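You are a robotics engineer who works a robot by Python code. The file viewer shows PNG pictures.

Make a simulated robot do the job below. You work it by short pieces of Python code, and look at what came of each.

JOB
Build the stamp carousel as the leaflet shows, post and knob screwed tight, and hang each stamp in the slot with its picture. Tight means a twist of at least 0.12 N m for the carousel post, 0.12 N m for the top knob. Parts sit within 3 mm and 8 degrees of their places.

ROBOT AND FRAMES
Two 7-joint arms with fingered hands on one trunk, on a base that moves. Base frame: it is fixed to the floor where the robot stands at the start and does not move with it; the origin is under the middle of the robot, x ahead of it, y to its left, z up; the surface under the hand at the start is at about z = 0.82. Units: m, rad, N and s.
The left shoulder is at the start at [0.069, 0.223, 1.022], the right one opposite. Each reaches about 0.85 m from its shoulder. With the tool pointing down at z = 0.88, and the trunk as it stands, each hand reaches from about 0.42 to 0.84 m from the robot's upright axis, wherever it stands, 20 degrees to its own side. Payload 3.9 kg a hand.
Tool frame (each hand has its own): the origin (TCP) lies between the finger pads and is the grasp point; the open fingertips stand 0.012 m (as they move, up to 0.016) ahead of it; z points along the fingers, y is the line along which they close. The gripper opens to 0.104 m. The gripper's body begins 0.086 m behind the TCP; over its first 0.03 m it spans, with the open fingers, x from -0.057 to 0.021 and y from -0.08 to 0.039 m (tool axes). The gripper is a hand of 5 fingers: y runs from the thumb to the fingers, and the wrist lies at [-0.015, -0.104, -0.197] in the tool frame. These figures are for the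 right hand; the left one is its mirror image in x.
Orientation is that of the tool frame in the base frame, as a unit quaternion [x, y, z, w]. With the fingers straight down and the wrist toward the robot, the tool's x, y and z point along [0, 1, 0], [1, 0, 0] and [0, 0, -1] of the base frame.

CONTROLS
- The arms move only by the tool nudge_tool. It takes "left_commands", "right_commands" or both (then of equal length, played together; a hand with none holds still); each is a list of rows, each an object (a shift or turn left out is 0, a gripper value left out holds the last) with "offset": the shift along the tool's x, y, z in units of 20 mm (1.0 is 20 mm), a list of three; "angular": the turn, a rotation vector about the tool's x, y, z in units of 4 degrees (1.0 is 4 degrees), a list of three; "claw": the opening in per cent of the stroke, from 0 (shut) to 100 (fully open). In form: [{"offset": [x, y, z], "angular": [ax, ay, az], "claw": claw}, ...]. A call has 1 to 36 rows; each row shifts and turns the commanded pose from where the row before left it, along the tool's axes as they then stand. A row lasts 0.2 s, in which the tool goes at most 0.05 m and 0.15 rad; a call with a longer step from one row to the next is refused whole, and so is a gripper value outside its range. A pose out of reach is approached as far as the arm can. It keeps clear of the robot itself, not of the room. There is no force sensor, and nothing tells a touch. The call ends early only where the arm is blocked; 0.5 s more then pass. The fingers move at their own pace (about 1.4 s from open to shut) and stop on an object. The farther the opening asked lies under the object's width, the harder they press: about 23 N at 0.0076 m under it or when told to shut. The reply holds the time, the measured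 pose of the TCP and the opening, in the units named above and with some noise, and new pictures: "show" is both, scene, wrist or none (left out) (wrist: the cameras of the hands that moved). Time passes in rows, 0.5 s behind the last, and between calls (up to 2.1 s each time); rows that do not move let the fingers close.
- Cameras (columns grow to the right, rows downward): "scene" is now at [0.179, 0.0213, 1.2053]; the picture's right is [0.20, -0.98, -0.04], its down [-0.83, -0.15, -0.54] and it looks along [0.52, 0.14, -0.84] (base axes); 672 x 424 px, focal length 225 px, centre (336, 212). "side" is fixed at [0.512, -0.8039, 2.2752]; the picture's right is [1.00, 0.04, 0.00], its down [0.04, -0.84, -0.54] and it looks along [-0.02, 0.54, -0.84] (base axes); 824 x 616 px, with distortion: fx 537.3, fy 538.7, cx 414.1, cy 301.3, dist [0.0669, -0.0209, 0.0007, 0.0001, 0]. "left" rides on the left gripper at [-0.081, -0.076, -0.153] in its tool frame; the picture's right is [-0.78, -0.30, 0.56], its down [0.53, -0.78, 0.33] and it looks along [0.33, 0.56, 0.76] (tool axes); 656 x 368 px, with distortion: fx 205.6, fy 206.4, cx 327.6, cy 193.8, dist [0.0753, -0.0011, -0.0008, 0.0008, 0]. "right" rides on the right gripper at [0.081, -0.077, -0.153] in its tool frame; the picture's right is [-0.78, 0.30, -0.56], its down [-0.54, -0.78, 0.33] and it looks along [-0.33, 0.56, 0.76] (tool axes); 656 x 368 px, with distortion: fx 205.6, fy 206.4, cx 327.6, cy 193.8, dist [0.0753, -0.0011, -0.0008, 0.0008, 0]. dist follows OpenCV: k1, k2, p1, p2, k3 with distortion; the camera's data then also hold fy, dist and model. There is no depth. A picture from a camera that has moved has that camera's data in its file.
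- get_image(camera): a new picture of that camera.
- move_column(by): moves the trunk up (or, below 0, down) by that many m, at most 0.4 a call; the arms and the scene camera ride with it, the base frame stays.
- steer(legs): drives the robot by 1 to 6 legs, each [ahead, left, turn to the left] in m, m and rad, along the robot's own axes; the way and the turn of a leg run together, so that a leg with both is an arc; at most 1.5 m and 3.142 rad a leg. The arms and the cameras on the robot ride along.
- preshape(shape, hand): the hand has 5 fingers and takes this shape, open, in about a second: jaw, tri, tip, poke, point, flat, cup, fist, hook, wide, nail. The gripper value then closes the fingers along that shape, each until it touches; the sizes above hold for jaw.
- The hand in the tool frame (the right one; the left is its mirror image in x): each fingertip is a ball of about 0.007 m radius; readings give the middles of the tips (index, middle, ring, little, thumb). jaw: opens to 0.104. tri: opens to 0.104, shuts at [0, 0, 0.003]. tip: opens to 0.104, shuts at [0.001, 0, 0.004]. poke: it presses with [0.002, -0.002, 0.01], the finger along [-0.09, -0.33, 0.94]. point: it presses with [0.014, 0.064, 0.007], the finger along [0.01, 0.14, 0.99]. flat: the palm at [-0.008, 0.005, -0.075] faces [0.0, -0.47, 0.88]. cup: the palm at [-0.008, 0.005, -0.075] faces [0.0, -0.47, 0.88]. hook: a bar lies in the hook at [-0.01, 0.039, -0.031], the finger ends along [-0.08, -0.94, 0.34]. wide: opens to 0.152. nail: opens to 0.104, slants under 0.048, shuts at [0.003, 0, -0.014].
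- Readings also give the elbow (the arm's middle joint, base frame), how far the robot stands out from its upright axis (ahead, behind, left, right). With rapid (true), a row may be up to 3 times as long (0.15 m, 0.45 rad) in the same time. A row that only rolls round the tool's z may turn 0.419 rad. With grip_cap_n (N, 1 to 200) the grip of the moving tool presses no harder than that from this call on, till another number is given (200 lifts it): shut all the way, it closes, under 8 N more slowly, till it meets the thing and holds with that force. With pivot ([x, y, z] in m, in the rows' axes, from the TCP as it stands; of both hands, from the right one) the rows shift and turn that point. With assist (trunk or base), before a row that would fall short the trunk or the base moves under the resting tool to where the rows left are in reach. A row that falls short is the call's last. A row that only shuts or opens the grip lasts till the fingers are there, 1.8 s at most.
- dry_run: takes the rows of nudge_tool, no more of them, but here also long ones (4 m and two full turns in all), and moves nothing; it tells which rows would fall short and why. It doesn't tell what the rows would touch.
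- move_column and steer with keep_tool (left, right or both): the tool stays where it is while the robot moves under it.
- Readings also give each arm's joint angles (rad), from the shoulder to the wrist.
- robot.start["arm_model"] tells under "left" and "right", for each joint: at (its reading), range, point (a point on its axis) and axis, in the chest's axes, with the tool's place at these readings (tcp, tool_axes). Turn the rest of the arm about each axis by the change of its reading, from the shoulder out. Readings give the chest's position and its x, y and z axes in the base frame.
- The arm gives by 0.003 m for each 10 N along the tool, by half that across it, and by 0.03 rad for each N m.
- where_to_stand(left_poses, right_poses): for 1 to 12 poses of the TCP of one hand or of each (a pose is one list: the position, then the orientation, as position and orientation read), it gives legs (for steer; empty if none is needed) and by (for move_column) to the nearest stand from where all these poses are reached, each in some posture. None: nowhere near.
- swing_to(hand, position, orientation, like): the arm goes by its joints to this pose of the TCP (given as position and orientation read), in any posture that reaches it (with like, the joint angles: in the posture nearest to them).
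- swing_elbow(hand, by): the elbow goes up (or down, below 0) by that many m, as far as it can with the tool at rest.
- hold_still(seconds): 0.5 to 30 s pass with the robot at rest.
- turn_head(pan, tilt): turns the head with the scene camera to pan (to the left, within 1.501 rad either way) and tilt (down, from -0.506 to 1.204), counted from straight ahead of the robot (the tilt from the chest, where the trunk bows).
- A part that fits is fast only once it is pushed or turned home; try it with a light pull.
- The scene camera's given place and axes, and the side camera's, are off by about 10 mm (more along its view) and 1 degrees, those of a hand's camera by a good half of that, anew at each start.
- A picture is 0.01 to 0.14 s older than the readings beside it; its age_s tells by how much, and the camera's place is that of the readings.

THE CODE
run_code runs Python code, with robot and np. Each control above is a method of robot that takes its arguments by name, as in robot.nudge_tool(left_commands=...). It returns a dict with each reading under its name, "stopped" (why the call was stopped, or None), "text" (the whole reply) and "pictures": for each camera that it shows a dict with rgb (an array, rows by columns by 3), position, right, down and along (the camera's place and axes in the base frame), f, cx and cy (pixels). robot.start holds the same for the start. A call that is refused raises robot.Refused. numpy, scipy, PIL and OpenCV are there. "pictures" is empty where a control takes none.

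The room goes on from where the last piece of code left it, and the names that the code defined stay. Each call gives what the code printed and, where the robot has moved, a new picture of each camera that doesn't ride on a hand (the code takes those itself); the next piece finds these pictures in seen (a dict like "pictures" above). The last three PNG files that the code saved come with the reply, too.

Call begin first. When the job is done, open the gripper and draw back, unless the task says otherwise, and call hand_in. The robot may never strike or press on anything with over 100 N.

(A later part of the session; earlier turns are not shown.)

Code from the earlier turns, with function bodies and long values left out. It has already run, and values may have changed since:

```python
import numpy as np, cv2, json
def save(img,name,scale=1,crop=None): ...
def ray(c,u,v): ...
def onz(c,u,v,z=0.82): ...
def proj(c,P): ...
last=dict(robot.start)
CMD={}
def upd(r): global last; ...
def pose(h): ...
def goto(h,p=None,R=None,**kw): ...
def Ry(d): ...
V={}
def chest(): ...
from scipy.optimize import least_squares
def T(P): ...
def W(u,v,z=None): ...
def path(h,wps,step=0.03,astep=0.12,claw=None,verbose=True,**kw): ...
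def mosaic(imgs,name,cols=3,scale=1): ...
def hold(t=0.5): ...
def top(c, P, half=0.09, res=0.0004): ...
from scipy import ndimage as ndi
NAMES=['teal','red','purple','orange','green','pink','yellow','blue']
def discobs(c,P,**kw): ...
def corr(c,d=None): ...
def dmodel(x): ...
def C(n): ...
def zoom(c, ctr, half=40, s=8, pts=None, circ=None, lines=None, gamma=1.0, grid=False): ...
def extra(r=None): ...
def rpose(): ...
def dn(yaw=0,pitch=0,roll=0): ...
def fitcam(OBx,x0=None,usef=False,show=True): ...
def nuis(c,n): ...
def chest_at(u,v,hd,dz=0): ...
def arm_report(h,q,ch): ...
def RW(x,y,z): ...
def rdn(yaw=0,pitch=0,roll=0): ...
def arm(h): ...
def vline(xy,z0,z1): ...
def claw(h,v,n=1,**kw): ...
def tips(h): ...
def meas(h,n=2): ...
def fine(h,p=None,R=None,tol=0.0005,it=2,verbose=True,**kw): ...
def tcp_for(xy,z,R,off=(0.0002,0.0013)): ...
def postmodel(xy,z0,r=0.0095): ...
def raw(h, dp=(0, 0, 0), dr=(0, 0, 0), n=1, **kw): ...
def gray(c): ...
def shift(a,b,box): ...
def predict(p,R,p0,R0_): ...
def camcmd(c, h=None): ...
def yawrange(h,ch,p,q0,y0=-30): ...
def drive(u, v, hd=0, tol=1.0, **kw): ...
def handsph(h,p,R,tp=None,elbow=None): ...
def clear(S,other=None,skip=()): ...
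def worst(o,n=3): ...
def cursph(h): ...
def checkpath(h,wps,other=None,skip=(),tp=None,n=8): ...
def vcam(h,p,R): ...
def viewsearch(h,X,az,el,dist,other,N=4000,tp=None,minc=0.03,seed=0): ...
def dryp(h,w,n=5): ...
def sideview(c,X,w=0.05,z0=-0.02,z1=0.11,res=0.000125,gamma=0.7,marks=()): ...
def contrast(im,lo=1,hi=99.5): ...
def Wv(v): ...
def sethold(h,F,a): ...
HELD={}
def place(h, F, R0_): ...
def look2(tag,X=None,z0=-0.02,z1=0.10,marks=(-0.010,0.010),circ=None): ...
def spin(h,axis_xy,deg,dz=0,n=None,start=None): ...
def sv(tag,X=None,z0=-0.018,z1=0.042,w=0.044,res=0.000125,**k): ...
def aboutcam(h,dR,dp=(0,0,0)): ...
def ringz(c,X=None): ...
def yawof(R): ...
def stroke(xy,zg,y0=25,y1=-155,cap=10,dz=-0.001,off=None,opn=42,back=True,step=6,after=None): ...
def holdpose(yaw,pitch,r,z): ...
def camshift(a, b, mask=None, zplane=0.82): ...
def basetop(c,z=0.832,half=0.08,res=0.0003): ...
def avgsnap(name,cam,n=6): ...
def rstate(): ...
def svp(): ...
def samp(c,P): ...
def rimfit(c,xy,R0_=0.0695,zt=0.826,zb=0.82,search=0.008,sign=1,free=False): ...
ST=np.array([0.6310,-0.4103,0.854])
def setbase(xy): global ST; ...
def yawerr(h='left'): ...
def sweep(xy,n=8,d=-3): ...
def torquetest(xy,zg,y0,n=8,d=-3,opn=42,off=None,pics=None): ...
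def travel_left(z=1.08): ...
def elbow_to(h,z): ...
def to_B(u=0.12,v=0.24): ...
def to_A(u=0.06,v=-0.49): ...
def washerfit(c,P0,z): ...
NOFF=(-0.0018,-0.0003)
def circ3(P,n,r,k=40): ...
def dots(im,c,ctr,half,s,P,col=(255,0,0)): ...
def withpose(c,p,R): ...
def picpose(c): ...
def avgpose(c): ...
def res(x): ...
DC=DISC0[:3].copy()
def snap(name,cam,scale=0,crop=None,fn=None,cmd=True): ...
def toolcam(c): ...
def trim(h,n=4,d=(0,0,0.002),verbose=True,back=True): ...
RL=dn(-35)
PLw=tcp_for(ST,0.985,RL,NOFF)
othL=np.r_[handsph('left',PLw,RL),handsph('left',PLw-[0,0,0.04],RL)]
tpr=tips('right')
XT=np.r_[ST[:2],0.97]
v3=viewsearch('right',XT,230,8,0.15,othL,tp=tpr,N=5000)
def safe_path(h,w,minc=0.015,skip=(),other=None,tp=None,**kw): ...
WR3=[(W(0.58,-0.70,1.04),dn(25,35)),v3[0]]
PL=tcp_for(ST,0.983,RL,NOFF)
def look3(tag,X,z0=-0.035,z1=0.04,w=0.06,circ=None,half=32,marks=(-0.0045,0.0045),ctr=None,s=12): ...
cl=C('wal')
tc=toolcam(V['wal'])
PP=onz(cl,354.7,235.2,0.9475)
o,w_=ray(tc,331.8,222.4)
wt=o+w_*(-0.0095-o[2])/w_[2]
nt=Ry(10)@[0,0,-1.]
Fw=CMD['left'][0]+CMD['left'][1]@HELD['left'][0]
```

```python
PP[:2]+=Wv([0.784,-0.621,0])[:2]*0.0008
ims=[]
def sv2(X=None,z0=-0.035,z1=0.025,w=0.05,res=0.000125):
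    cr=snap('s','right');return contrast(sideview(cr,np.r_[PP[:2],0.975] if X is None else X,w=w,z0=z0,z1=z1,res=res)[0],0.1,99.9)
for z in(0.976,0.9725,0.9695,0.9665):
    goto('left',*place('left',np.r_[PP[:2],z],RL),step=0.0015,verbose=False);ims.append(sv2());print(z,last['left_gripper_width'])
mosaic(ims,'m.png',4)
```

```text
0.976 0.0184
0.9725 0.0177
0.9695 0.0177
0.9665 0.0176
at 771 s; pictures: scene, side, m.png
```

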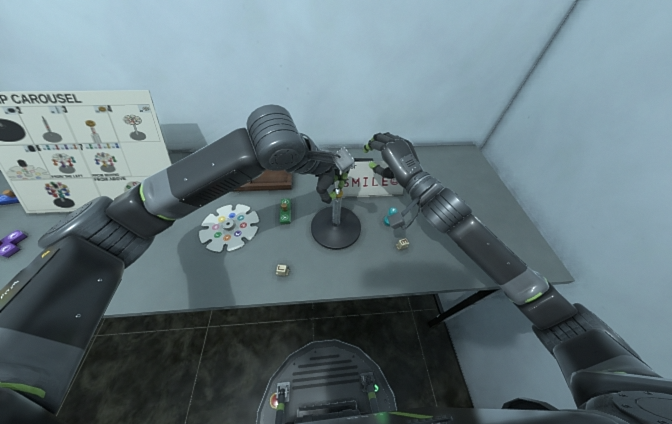

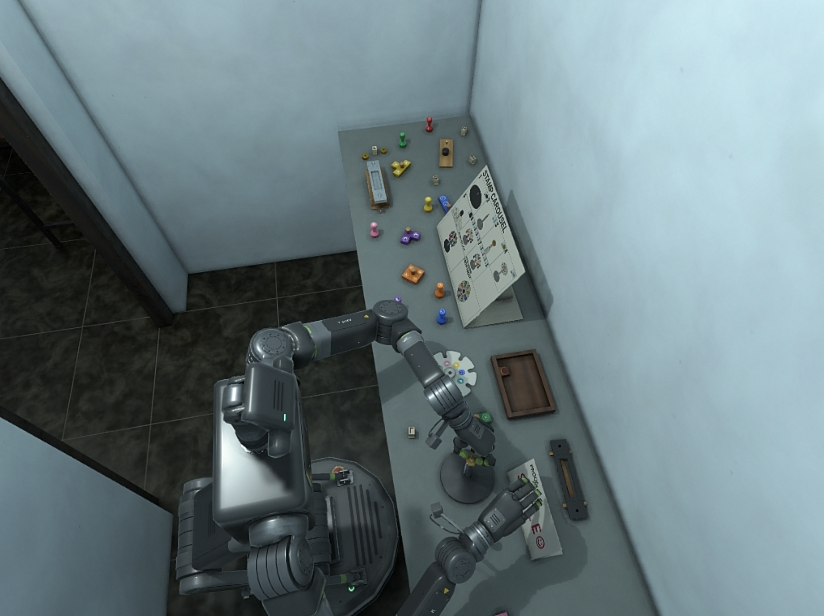

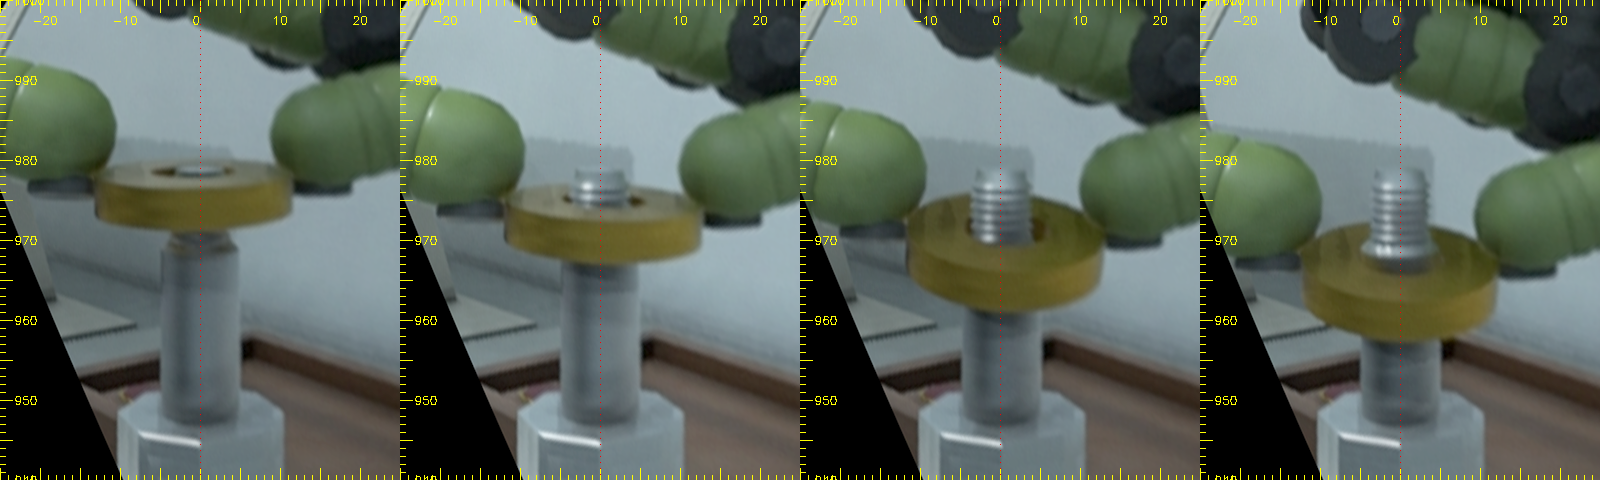

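```python
PP[:2]+=Wv([0.621,0.784,0])[:2]*0.0007
ims=[]
for z in(0.961,0.955,0.951):
    goto('left',*place('left',np.r_[PP[:2],z],RL),step=0.0015,verbose=False);ims.append(sv2());print(z,last['left_gripper_width'])
claw('left',38);hold();ims.append(sv2())
mosaic(ims,'m.png',4)
```

```text
0.961 0.0176
0.955 0.0174
0.951 0.0178
at 776 s; pictures: scene, side, m.png
```

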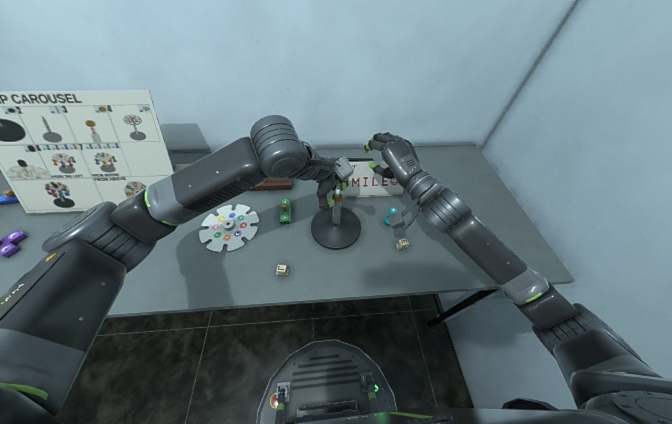

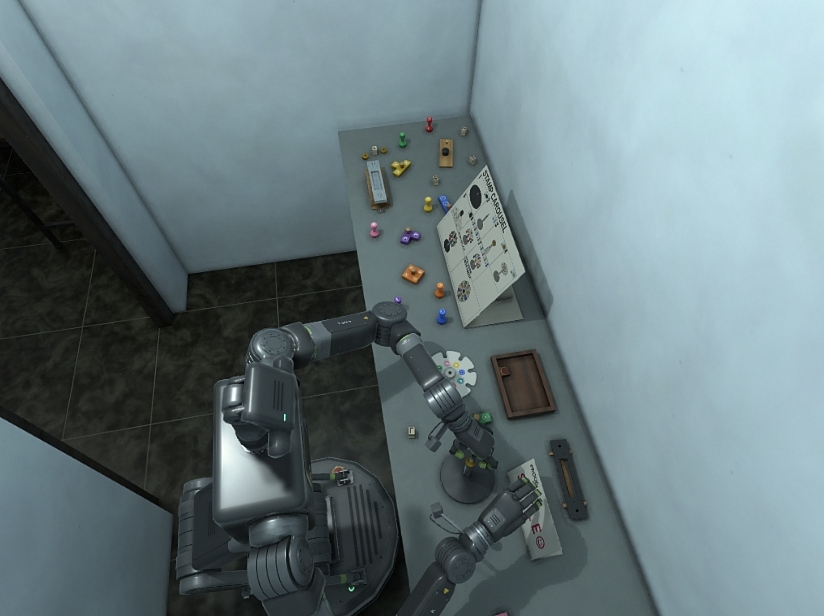

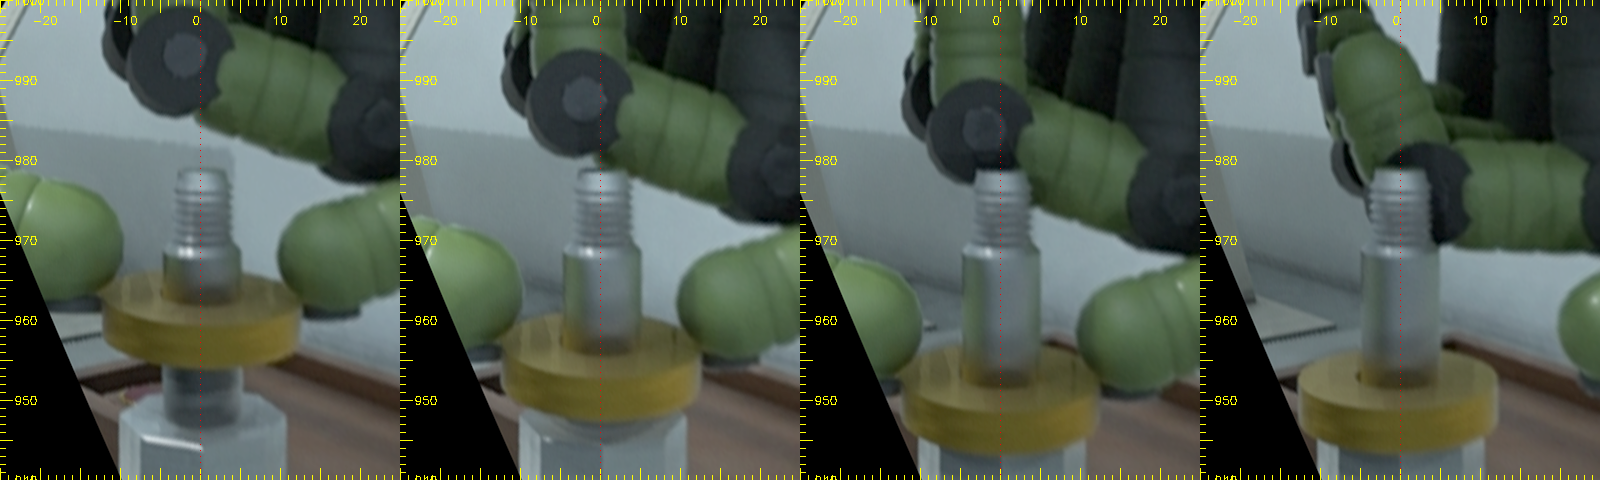

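```python
p,R=CMD['left'];goto('left',p+Wv([0.002,0.003,0.02]),R,step=0.005,verbose=False);goto('left',p+Wv([0.002,0.003,0.08]),R,step=0.012,verbose=False)
i0=sv2()
setbase(PP)
goto('left',W(0.53,-0.36,1.03),dn(-20),step=0.022,astep=0.08)
upd(robot.preshape(shape='tri',hand='left'));claw('left',50)
RDk=dn(-20)
safe_path('left',[(np.r_[DC[:2],0.96],RDk),(np.r_[DC[:2],0.875],RDk)],step=0.02,skip=('disc',));trim('left')
c=snap('d2','left')
def discfit(c,P,free_z=False):
    d=discobs(c,P);
    def res(x):
        M=dmodel(np.r_[x[0],x[1],x[3] if free_z else P[2],0.0369,x[2]]);return np.concatenate([proj(c,M[n])-uv for n,uv in d.items()]+[[(x[3]-P[2])*1e-3]])
    n0=list(d)[0];X0=onz(c,*d[n0],P[2]);a0=np.arctan2(X0[1]-P[1],X0[0]-P[0])+NAMES.index(n0)*np.pi/4
    s=least_squares(res,np.r_[P[:2],a0,P[2]],loss='cauchy',f_scale=0.2,x_scale=[0.001,0.001,0.02,0.001])
    return np.r_[s.x[:2],s.x[3] if free_z else P[2]],s.x[2],len(d),np.abs(s.fun).max().round(2)
f=discfit(c,DC);print(f,DC)
for z in(0.838,0.840,0.842): pass
im=zoom(c,np.r_[DC[:2],0.835],40,9,gamma=0.8,circ=[(np.r_[f[0][:2],0.8242],0.014),(np.r_[f[0][:2],0.840],0.014),(np.r_[f[0][:2],0.840],0.005)])
mosaic([i0,im],'m.png',2)
```

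```text
left t 781.6 p [ 0.6014 -0.2247  1.029 ] err mm [ 1.6  0.6 -1. ] rot err deg [-0.2  0.1 -0.1] w 0.0403 q [1.34, 0.735, -0.965, 2.049, 1.08, -1.585, 0.778]
check left [('tray', 0.037), ('table', 0.044), ('gbar', 0.051), ('leaflet', 0.123)] ik 0.0 q [ 0.94  1.05 -1.    1.99  0.94 -1.09  0.55]
every row is in reach
left t 787.6 p [ 0.586  -0.1185  0.8749] err mm [ 0.8 -0.4 -0.1] rot err deg [-0.2  0.1 -0.1] w 0.0519 q [0.949, 1.04, -0.997, 1.99, 0.949, -1.105, 0.546]
trim left [ 0.2 -0.9  0. ] [-0.26  0.13 -0.08]
(array([ 0.5849, -0.1176,  0.8242]), np.float64(5.746164503132062), 6, np.float64(4.64)) [ 0.5852 -0.1181  0.8242]
at 791 s; pictures: scene, side, m.png
```

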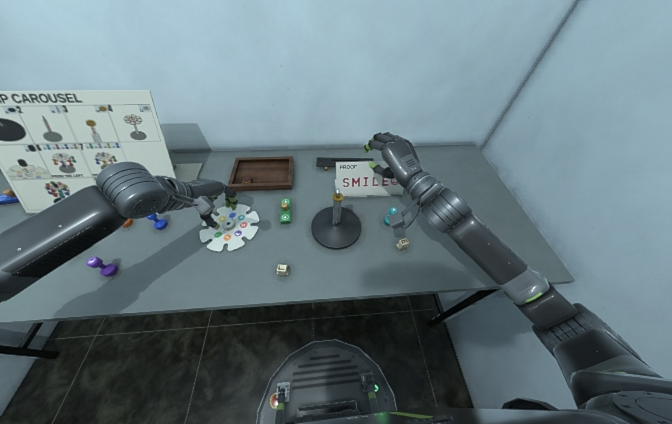

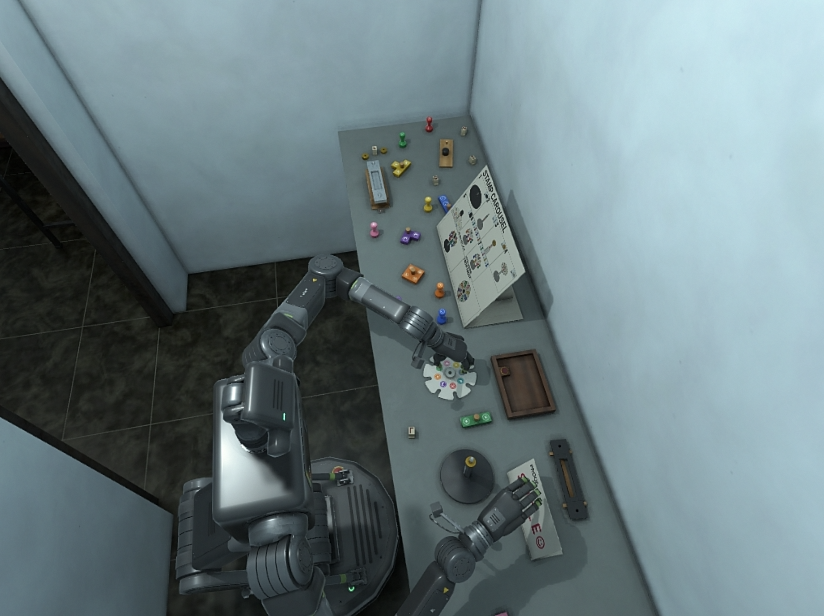

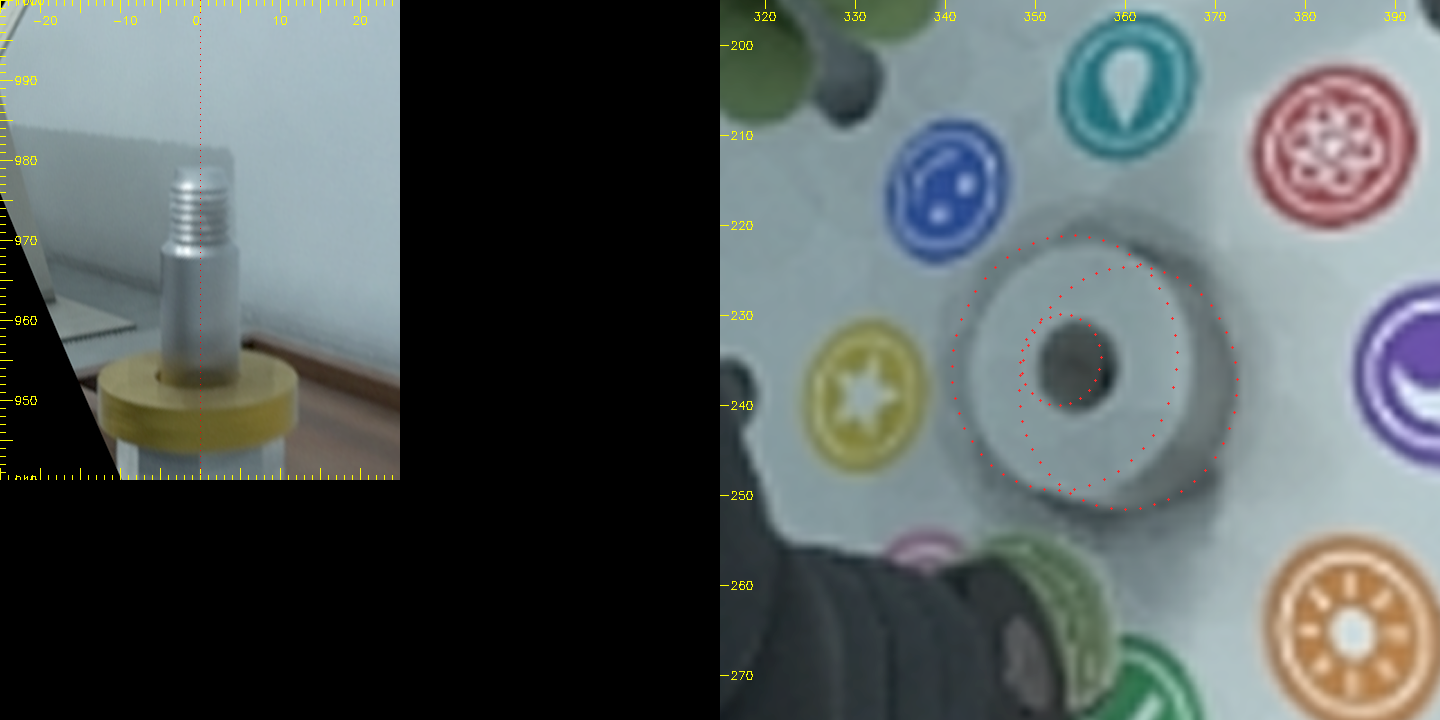

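```python
DP=f[0].copy();DOFF=(0.0002,0.0008)
claw('left',42)
goto('left',tcp_for(DP,0.842,RDk,DOFF),RDk,step=0.008,verbose=False)
for z in(0.838,0.8365):
    goto('left',tcp_for(DP,z,RDk,DOFF),RDk,step=0.002)
c0=snap('d3','left')
claw('left',0,grip_cap_n=6);hold(0.5);claw('left',0,grip_cap_n=14);print(last['left_gripper_width'],(tips('left')[[0,1,4]]*1000).round(1).tolist())
c1=snap('d4','left');raw('left',(0,0,0.02),n=5);hold(1);print(last['left_gripper_width'],(tips('left')[[0,1,4]]*1000).round(1).tolist());c2=snap('d5','left')
mosaic([zoom(k,(338,228),(52,52),6,gamma=0.8) for k in(c0,c1,c2)],'m.png',3)
```

```text
left t 793.9 p [ 0.5858 -0.1175  0.8379] err mm [ 1.7  0.2 -0.1] rot err deg [ 0.3 -0.3 -0.1] w 0.0441 q [0.895, 1.035, -1.052, 1.96, 0.862, -1.014, 0.567]
left t 794.4 p [ 0.5843 -0.1183  0.8368] err mm [ 0.2 -0.6  0.3] rot err deg [ 0.3 -0.3 -0.1] w 0.0441 q [0.892, 1.037, -1.052, 1.96, 0.86, -1.012, 0.569]
0.0188 [[-8.5, 15.6, 4.0], [9.6, 15.2, 4.2], [0.8, -19.4, 3.0]]
0.0193 [[-8.7, 15.8, 4.1], [9.6, 15.2, 4.2], [0.8, -19.4, 3.0]]
at 799 s; pictures: scene, side, m.png
```

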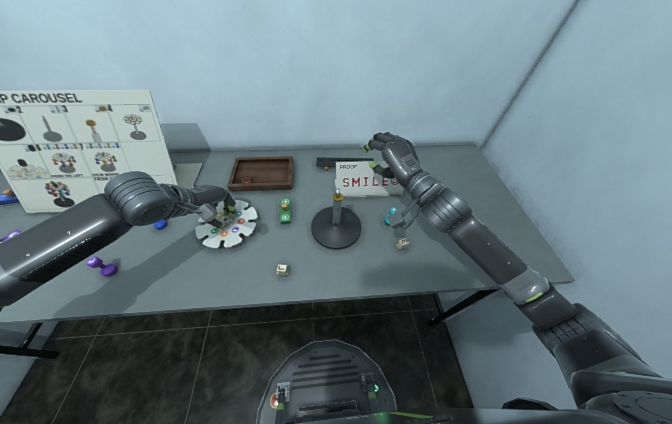

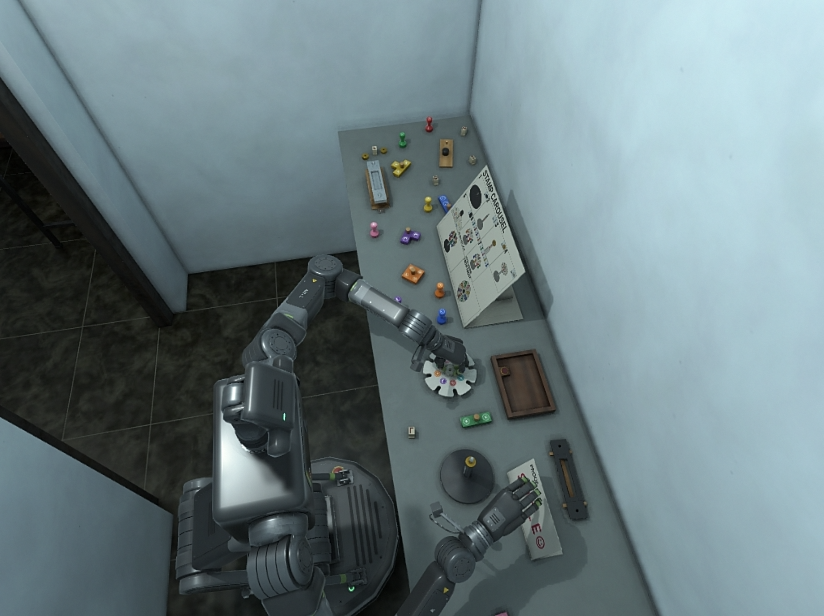

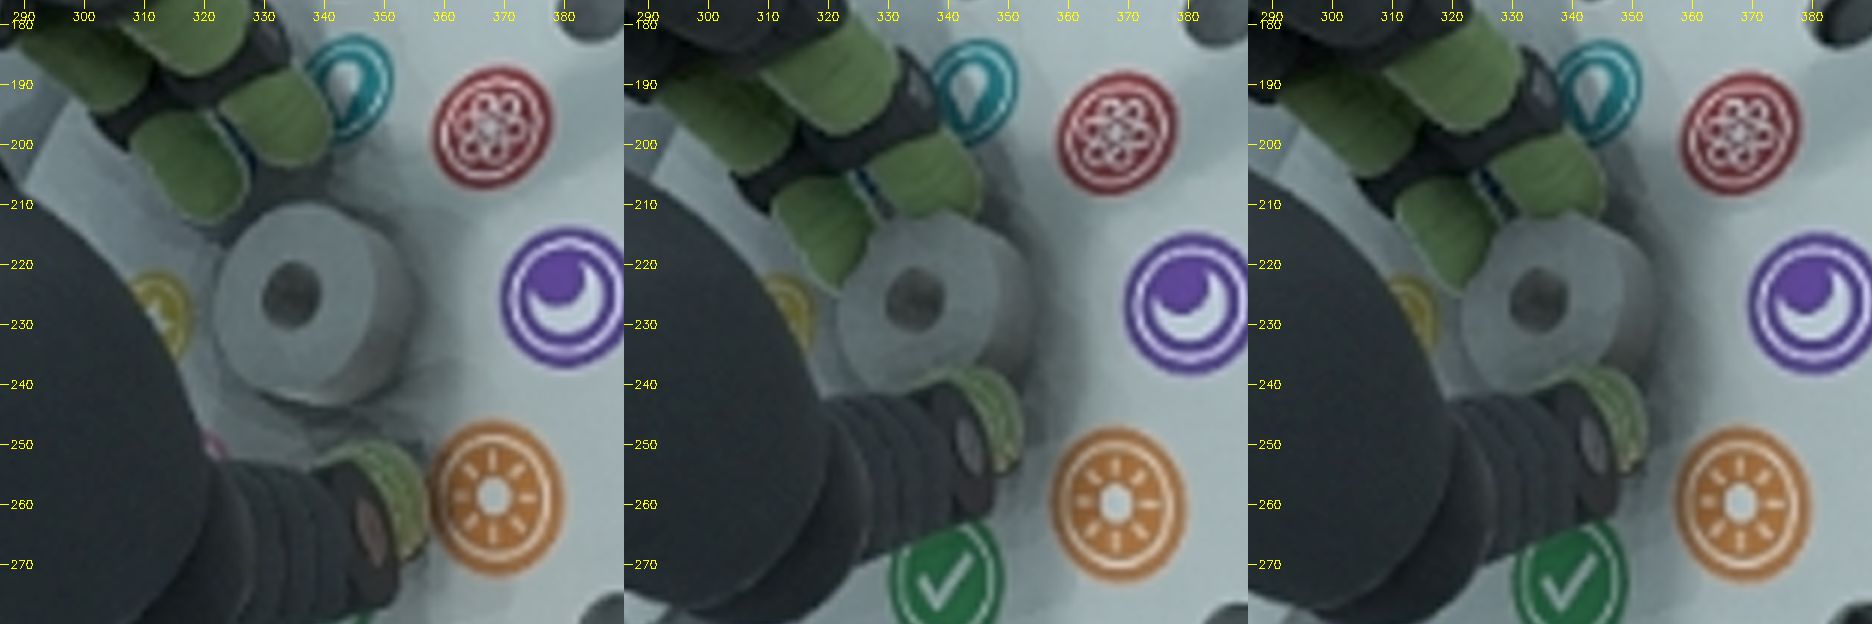

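```python
tc=toolcam(V['d5']);o,w_=ray(tc,334.5,225.7);ht=o+w_*(0.0005-o[2])/w_[2];print('hub top in tool',ht*1000)
HELD['left']=(ht+[0,0,0.016],np.array([0,0,-1.]))
S=cursph('right');rr=np.linalg.norm(S[:,:2]-PP[:2],axis=1)-S[:,3];m=(S[:,2]+S[:,3]>0.94)&(S[:,2]-S[:,3]<1.03);print('right hand min radius',rr[m].min())
```

```text
hub top in tool [-0.4867  0.9988  0.5   ]
right hand min radius 0.10389943565881121
at 799 s; pictures: none, as the robot has not moved
```

```python
p,R=CMD['left']
w=[(np.r_[p[:2],0.93],R),(np.r_[p[:2]+Wv([0,-0.06,0])[:2],1.03],dn(-25)),place('left',np.r_[PP[:2],1.012],RL)]
safe_path('left',w,skip=('disc','stud'),step=0.018,astep=0.06);trim('left')
goto('left',*place('left',np.r_[PP[:2],0.987],RL),step=0.006);hold()
cr=snap('dar','right',2);cl=snap('dal','left')
save(contrast(sideview(cr,np.r_[PP[:2],0.98],w=0.17,z0=-0.04,z1=0.04,res=0.000125,marks=(-0.014,0.014))[0],0.1,99.9),'m.png');print(last['left_gripper_width'])
```

```text
check left [('table', 0.034), ('tray', 0.048), ('gbar', 0.058), ('other', 0.064)] ik 0.0 q [ 1.44  0.27 -1.13  1.84  1.   -1.56  0.79]
every row is in reach
left t 804.6 p [ 0.6311 -0.4106  1.0292] err mm [ 1.3 -3.   0.7] rot err deg [ 0.3  0.  -0. ] w 0.017 q [1.442, 0.257, -1.122, 1.829, 0.998, -1.567, 0.792]
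trim left [ 0.5 -1.6 -0.7] [ 0.2  -0.04 -0.05]
left t 809.4 p [ 0.6302 -0.4078  1.0046] err mm [ 0.4 -0.2  1.1] rot err deg [ 0.2 -0.1 -0. ] w 0.0167 q [1.391, 0.278, -1.147, 1.855, 0.953, -1.536, 0.796]
0.0167
at 810 s; pictures: scene, side, dar.png, m.png
```

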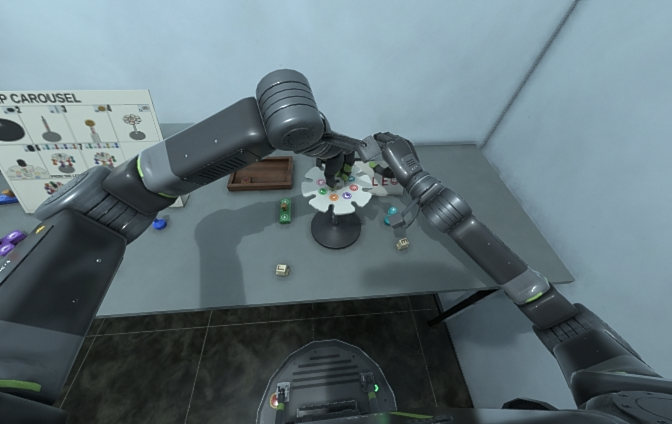

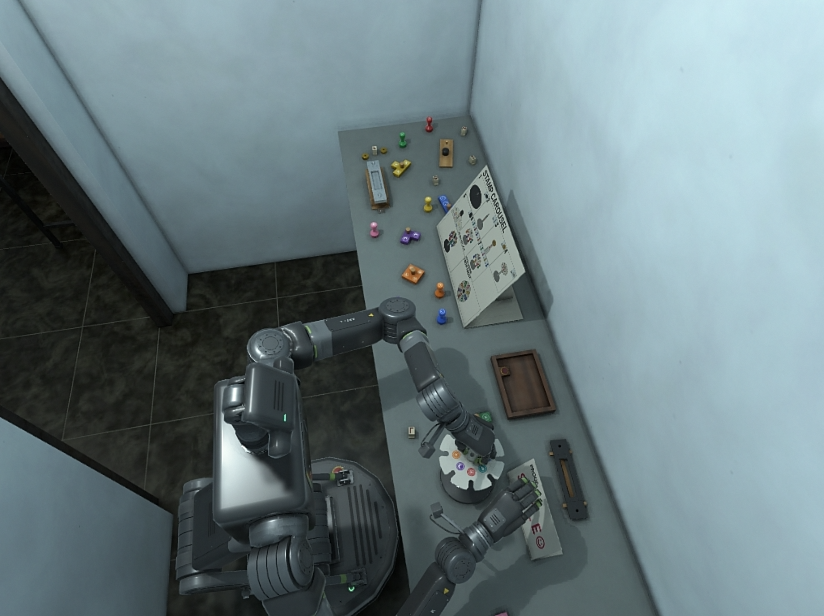

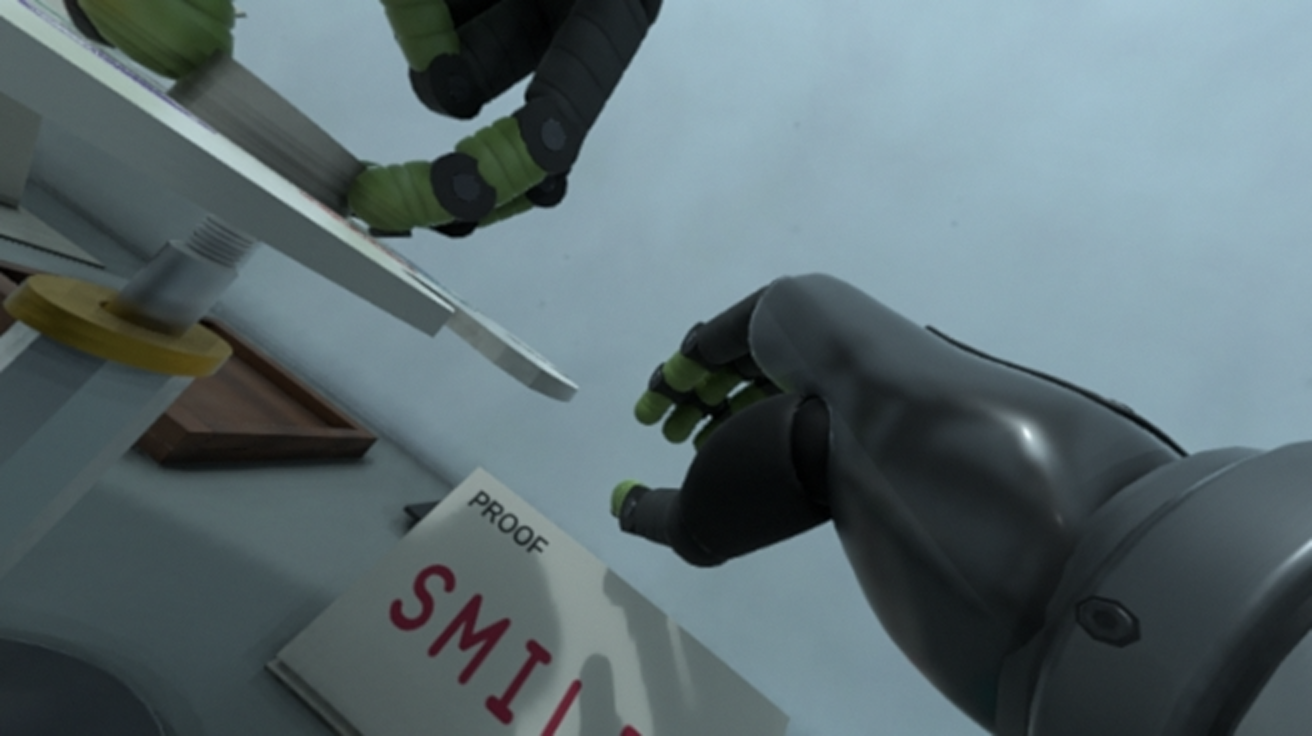

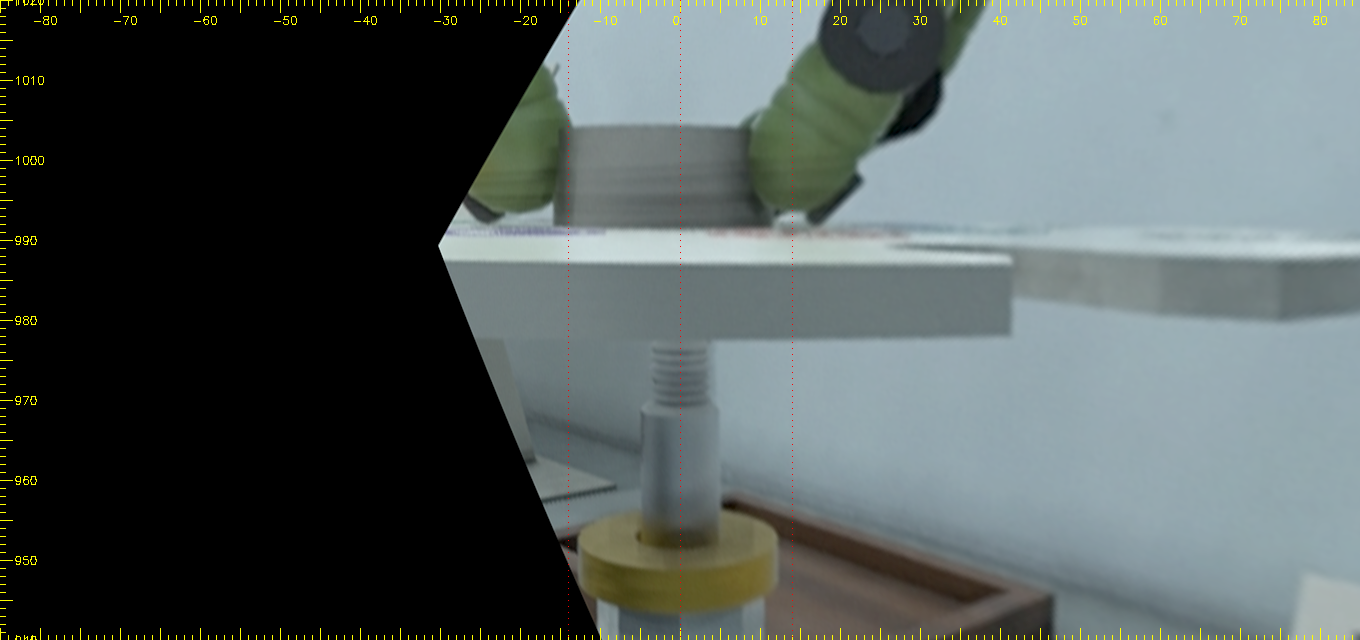

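```python
def darkhole(c,uv,half=10,s=10):
    x0,y0=int(round(uv[0]))-half,int(round(uv[1]))-half
    g=cv2.warpAffine(c['rgb'],np.array([[s,0,-x0*s],[0,s,-y0*s]],float),(2*half*s,2*half*s),flags=cv2.INTER_CUBIC).astype(float).mean(2)
    yy,xx=np.mgrid[:2*half*s,:2*half*s];rr=np.hypot(xx-half*s,yy-half*s)/s
    thr=0.5*(np.median(g[rr<2.5])+np.median(g[(rr>7.5)&(rr<9.5)]));L,n=ndi.label(g<thr);m=ndi.binary_fill_holes(L==L[half*s,half*s]);ys,xs=np.nonzero(m)
    return np.array([x0+xs.mean()/s,y0+ys.mean()/s]),np.sqrt(m.sum()/np.pi)/s
print(darkhole(V['d5'],(334.5,225.7)));uv,rad=darkhole(V['dal'],(334.5,225.7));print(uv,rad)
o,w_=ray(tc,*uv);ht=o+w_*(0.0005-o[2])/w_[2];print('hub top in tool',ht*1000)
HELD['left']=(ht+[0,0,0.016],np.array([0,0,-1.]))
Fw=CMD['left'][0]+CMD['left'][1]@HELD['left'][0];eR=Wv([0.784,-0.621,0]);dR_=Wv([0.621,0.784,0])
print('offset along e, depth',(Fw-PP)@eR*1000,(Fw-PP)@dR_*1000)
save(zoom(cl,(338,228),(52,52),7,gamma=0.8),'m.png')
```

```text
(array([334.3608, 226.2231]), np.float64(4.99140409019399))
[334.6955 226.5018] 5.2098257163644
hub top in tool [-0.4146  0.2342  0.5   ]
offset along e, depth -0.7676480873208736 0.02683996554164845
at 810 s; pictures: m.png
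```

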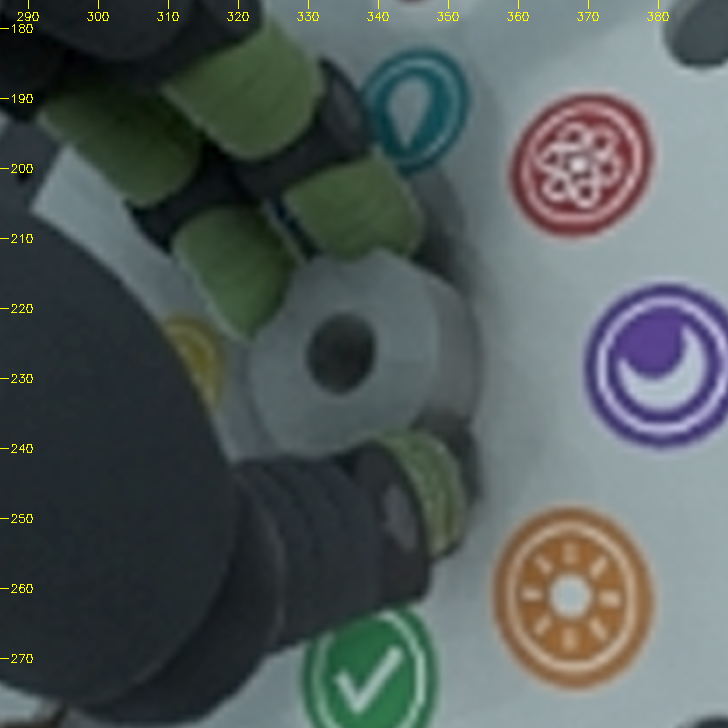

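```python
PD=PP+eR*0.0007
ims=[]
for z in(0.981,0.975,0.970,0.966):
    goto('left',*place('left',np.r_[PD[:2],z],RL),step=0.0015);ims.append(sv2(X=np.r_[PP[:2],0.975]+eR*0.0,z0=-0.035,z1=0.035,w=0.06,res=0.000133))
    c=snap('dl','left');print(z,darkhole(c,uv),last['left_gripper_width'])
    if pose('left')[0][2]-CMD['left'][0][2]>0.0028: break
mosaic(ims,'m.png',4)
```

```text
left t 811.4 p [ 0.6309 -0.4074  0.9969] err mm [-0.3  0.9 -0.6] rot err deg [ 0.2 -0.1 -0. ] w 0.0167 q [1.379, 0.281, -1.154, 1.855, 0.941, -1.525, 0.794]
0.981 (array([334.707, 226.485]), np.float64(5.1727293600776605)) 0.0167
left t 812.6 p [ 0.631  -0.406   0.9918] err mm [-0.2  2.3  0.3] rot err deg [ 0.2 -0.  -0. ] w 0.0167 q [1.367, 0.284, -1.161, 1.859, 0.93, -1.517, 0.796]
0.975 (array([334.7168, 226.4397]), np.float64(5.148983435615998)) 0.0167
left t 813.7 p [ 0.6303 -0.4063  0.9866] err mm [-0.9  2.   0.1] rot err deg [ 0.2 -0.1 -0. ] w 0.0167 q [1.37, 0.291, -1.182, 1.864, 0.929, -1.499, 0.806]
0.97 (array([334.6471, 226.3879]), np.float64(5.140940560815709)) 0.0167
left t 814.6 p [ 0.6311 -0.4078  0.9856] err mm [-0.1  0.5  3.1] rot err deg [ 0.2 -0.   0.1] w 0.017 q [1.367, 0.293, -1.183, 1.862, 0.925, -1.494, 0.805]
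0.966 (array([334.3509, 226.5096]), np.float64(5.173959936843036)) 0.017
at 815 s; pictures: scene, side, m.png
```

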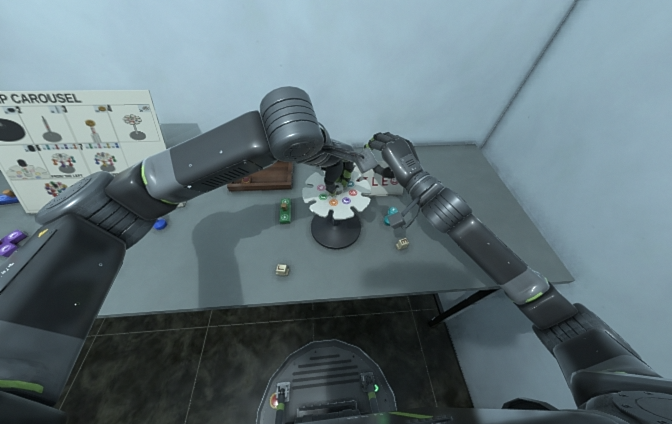

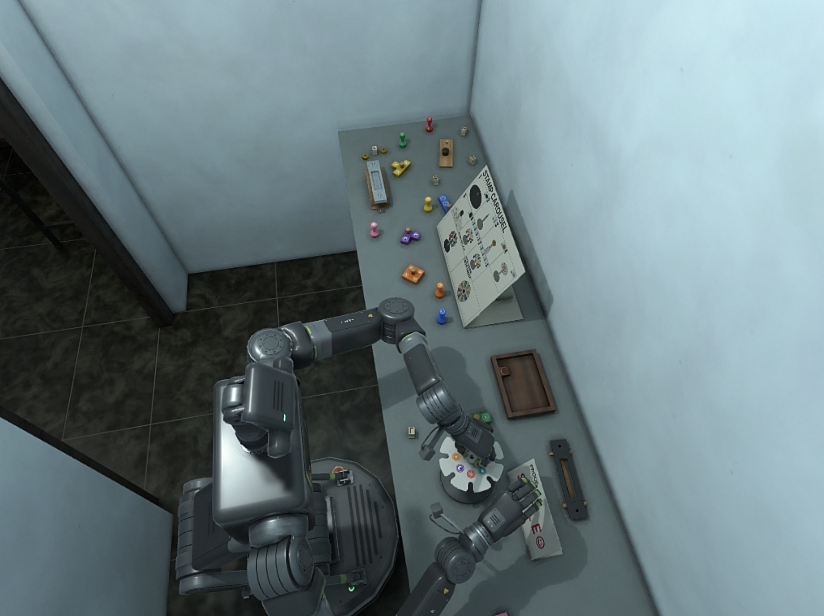

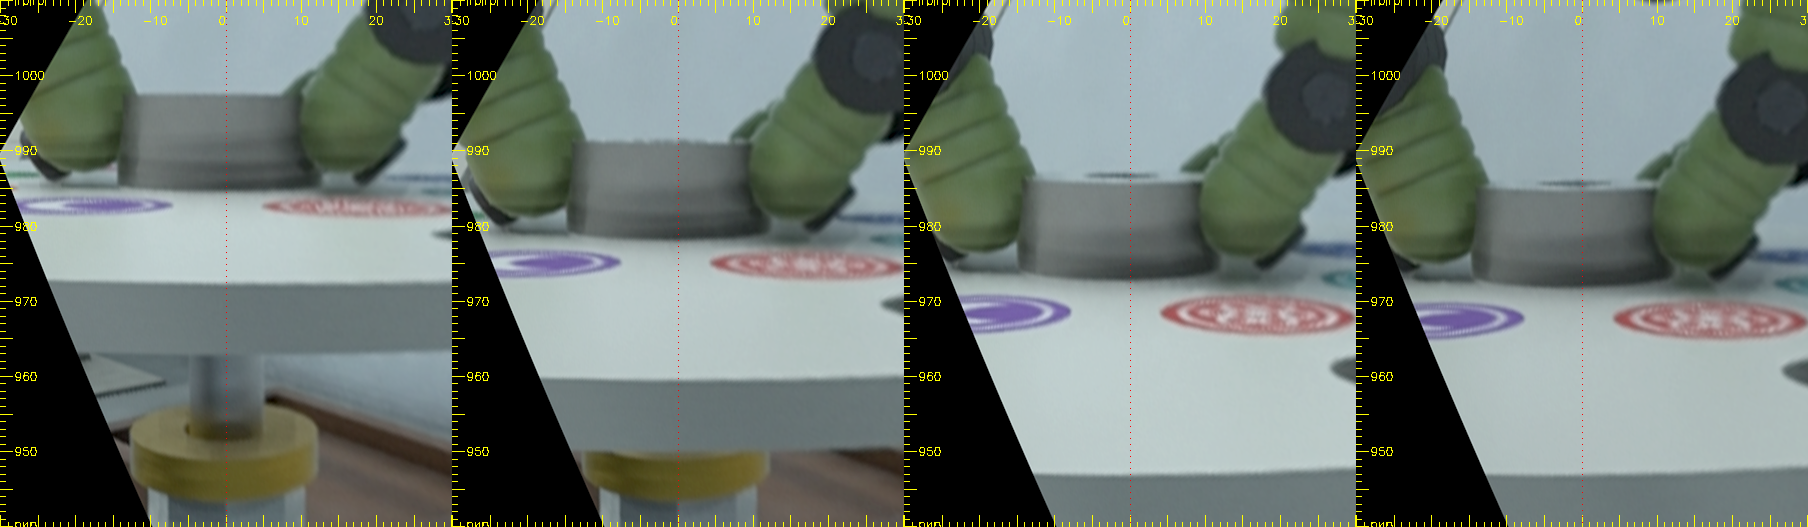

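```python
ims=[]
goto('left',*place('left',np.r_[PD[:2],0.9705],RL),step=0.002,verbose=False)
PD=PD+eR*0.001-dR_*0.0006
for z in(0.9705,0.9675,0.9645):
    goto('left',*place('left',np.r_[PD[:2],z],RL),step=0.001);ims.append(sv2(X=np.r_[PP[:2],0.975],z0=-0.02,z1=0.025,w=0.05,res=0.0001))
    c=snap('dl','left');print(z,darkhole(c,uv),last['left_gripper_width'])
    if pose('left')[0][2]-CMD['left'][0][2]>0.0028: break
mosaic(ims,'m.png',3)
```

```text
left t 816.1 p [ 0.6309 -0.4083  0.9864] err mm [-0.9  0.9 -0.6] rot err deg [0.3 0.  0.1] w 0.017 q [1.372, 0.286, -1.182, 1.855, 0.929, -1.499, 0.805]
0.9705 (array([334.5474, 226.5938]), np.float64(5.157630966672527)) 0.017
left t 817.0 p [ 0.6316 -0.4079  0.9847] err mm [-0.2  1.3  0.7] rot err deg [0.3 0.  0.1] w 0.017 q [1.367, 0.286, -1.185, 1.857, 0.922, -1.497, 0.805]
0.9675 (array([334.6492, 226.3357]), np.float64(5.178264652576433)) 0.017
left t 818.1 p [ 0.6315 -0.4071  0.981 ] err mm [-0.3  2.1  0. ] rot err deg [0.3 0.  0.1] w 0.0171 q [1.36, 0.291, -1.187, 1.857, 0.918, -1.491, 0.803]
0.9645 (array([334.6224, 226.2759]), np.float64(5.345231087975248)) 0.0171
at 818 s; pictures: scene, side, m.png
```

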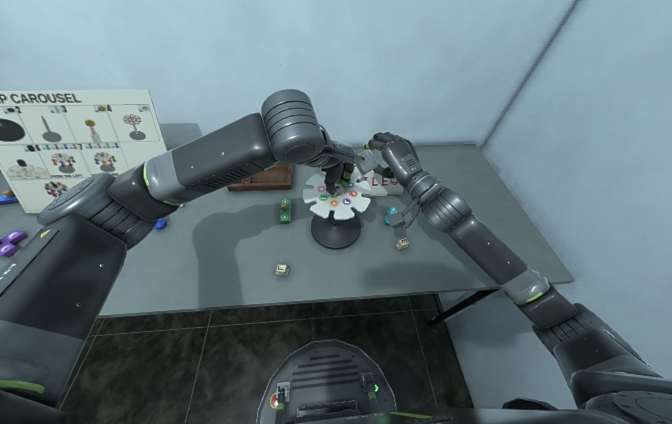

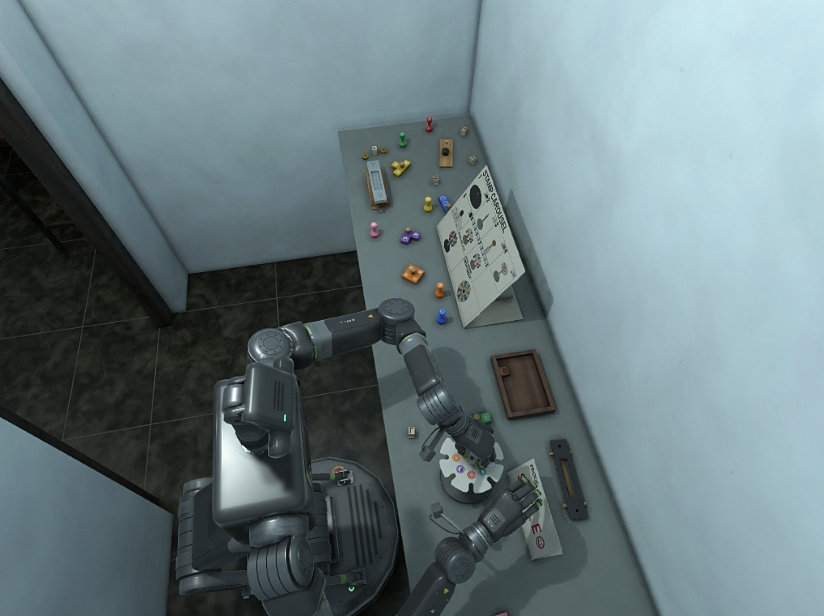

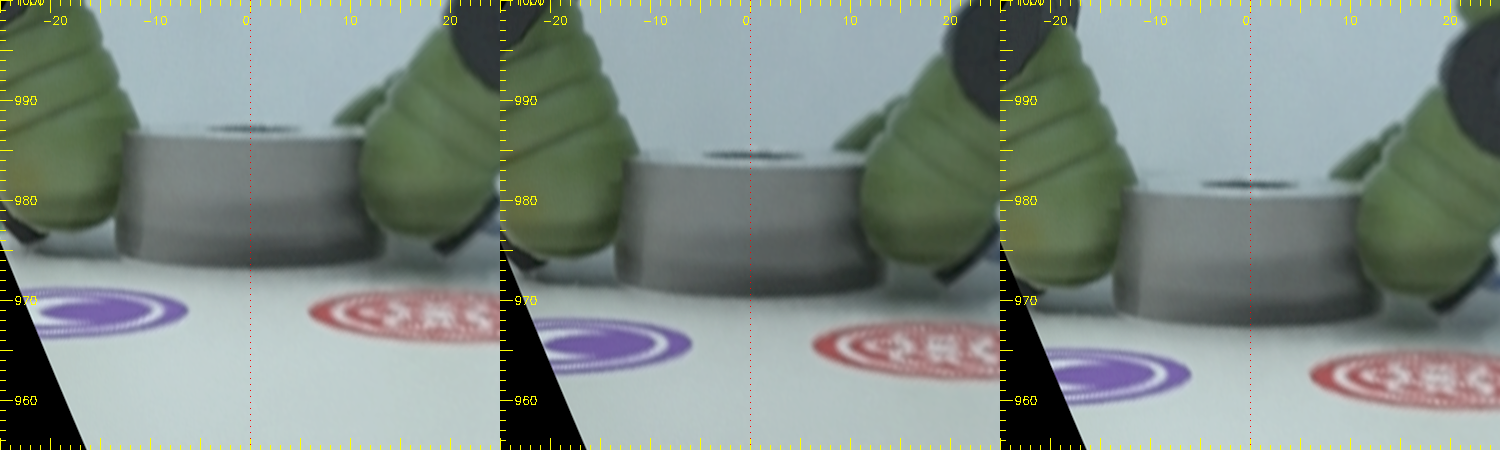

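```python
ims=[]
for z in(0.960,0.956,0.953,0.9512):
    goto('left',*place('left',np.r_[PD[:2],z],RL),step=0.0012)
    if z<0.954: ims.append(sv2(X=np.r_[PP[:2],0.975],z0=-0.025,z1=0.02,w=0.05,res=0.0001))
    if pose('left')[0][2]-CMD['left'][0][2]>0.003: break
raw('left',(0,0,0.001));claw('left',42);raw('left',(0,0,0.025),n=4);hold()
ims.append(sv2(X=np.r_[PP[:2],0.975],z0=-0.025,z1=0.02,w=0.05,res=0.0001))
mosaic(ims,'m.png',3)
raw('left',(0,0,0.03),n=3);c=snap('dl','left');f=discfit(c,np.r_[PP[:2],0.9565]);print(f,PP)
save(zoom(c,np.r_[PP[:2],0.96],(90,90),5),'m2.png')
```

```text
left t 819.2 p [ 0.631  -0.4083  0.9759] err mm [-0.8  0.9 -0.6] rot err deg [ 0.2  0.1 -0. ] w 0.0171 q [1.349, 0.291, -1.194, 1.857, 0.908, -1.484, 0.803]
left t 820.3 p [ 0.6319 -0.4077  0.973 ] err mm [0.1 1.5 0.5] rot err deg [ 0.3  0.  -0. ] w 0.0171 q [1.342, 0.291, -1.197, 1.859, 0.899, -1.478, 0.805]
left t 821.2 p [ 0.6317 -0.4087  0.9692] err mm [-0.1  0.5 -0.3] rot err deg [ 0.3  0.  -0. ] w 0.0171 q [1.337, 0.293, -1.201, 1.861, 0.894, -1.475, 0.805]
left t 821.6 p [ 0.6319 -0.4091  0.9688] err mm [0.1 0.1 1.1] rot err deg [ 0.3  0.  -0. ] w 0.0171 q [1.337, 0.293, -1.203, 1.857, 0.892, -1.473, 0.805]
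(array([ 0.6324, -0.4095,  0.9565]), np.float64(5.451708060166428), 7, np.float64(0.12)) [ 0.6306 -0.4085  0.9475]
at 827 s; pictures: scene, side, m.png, m2.png
```

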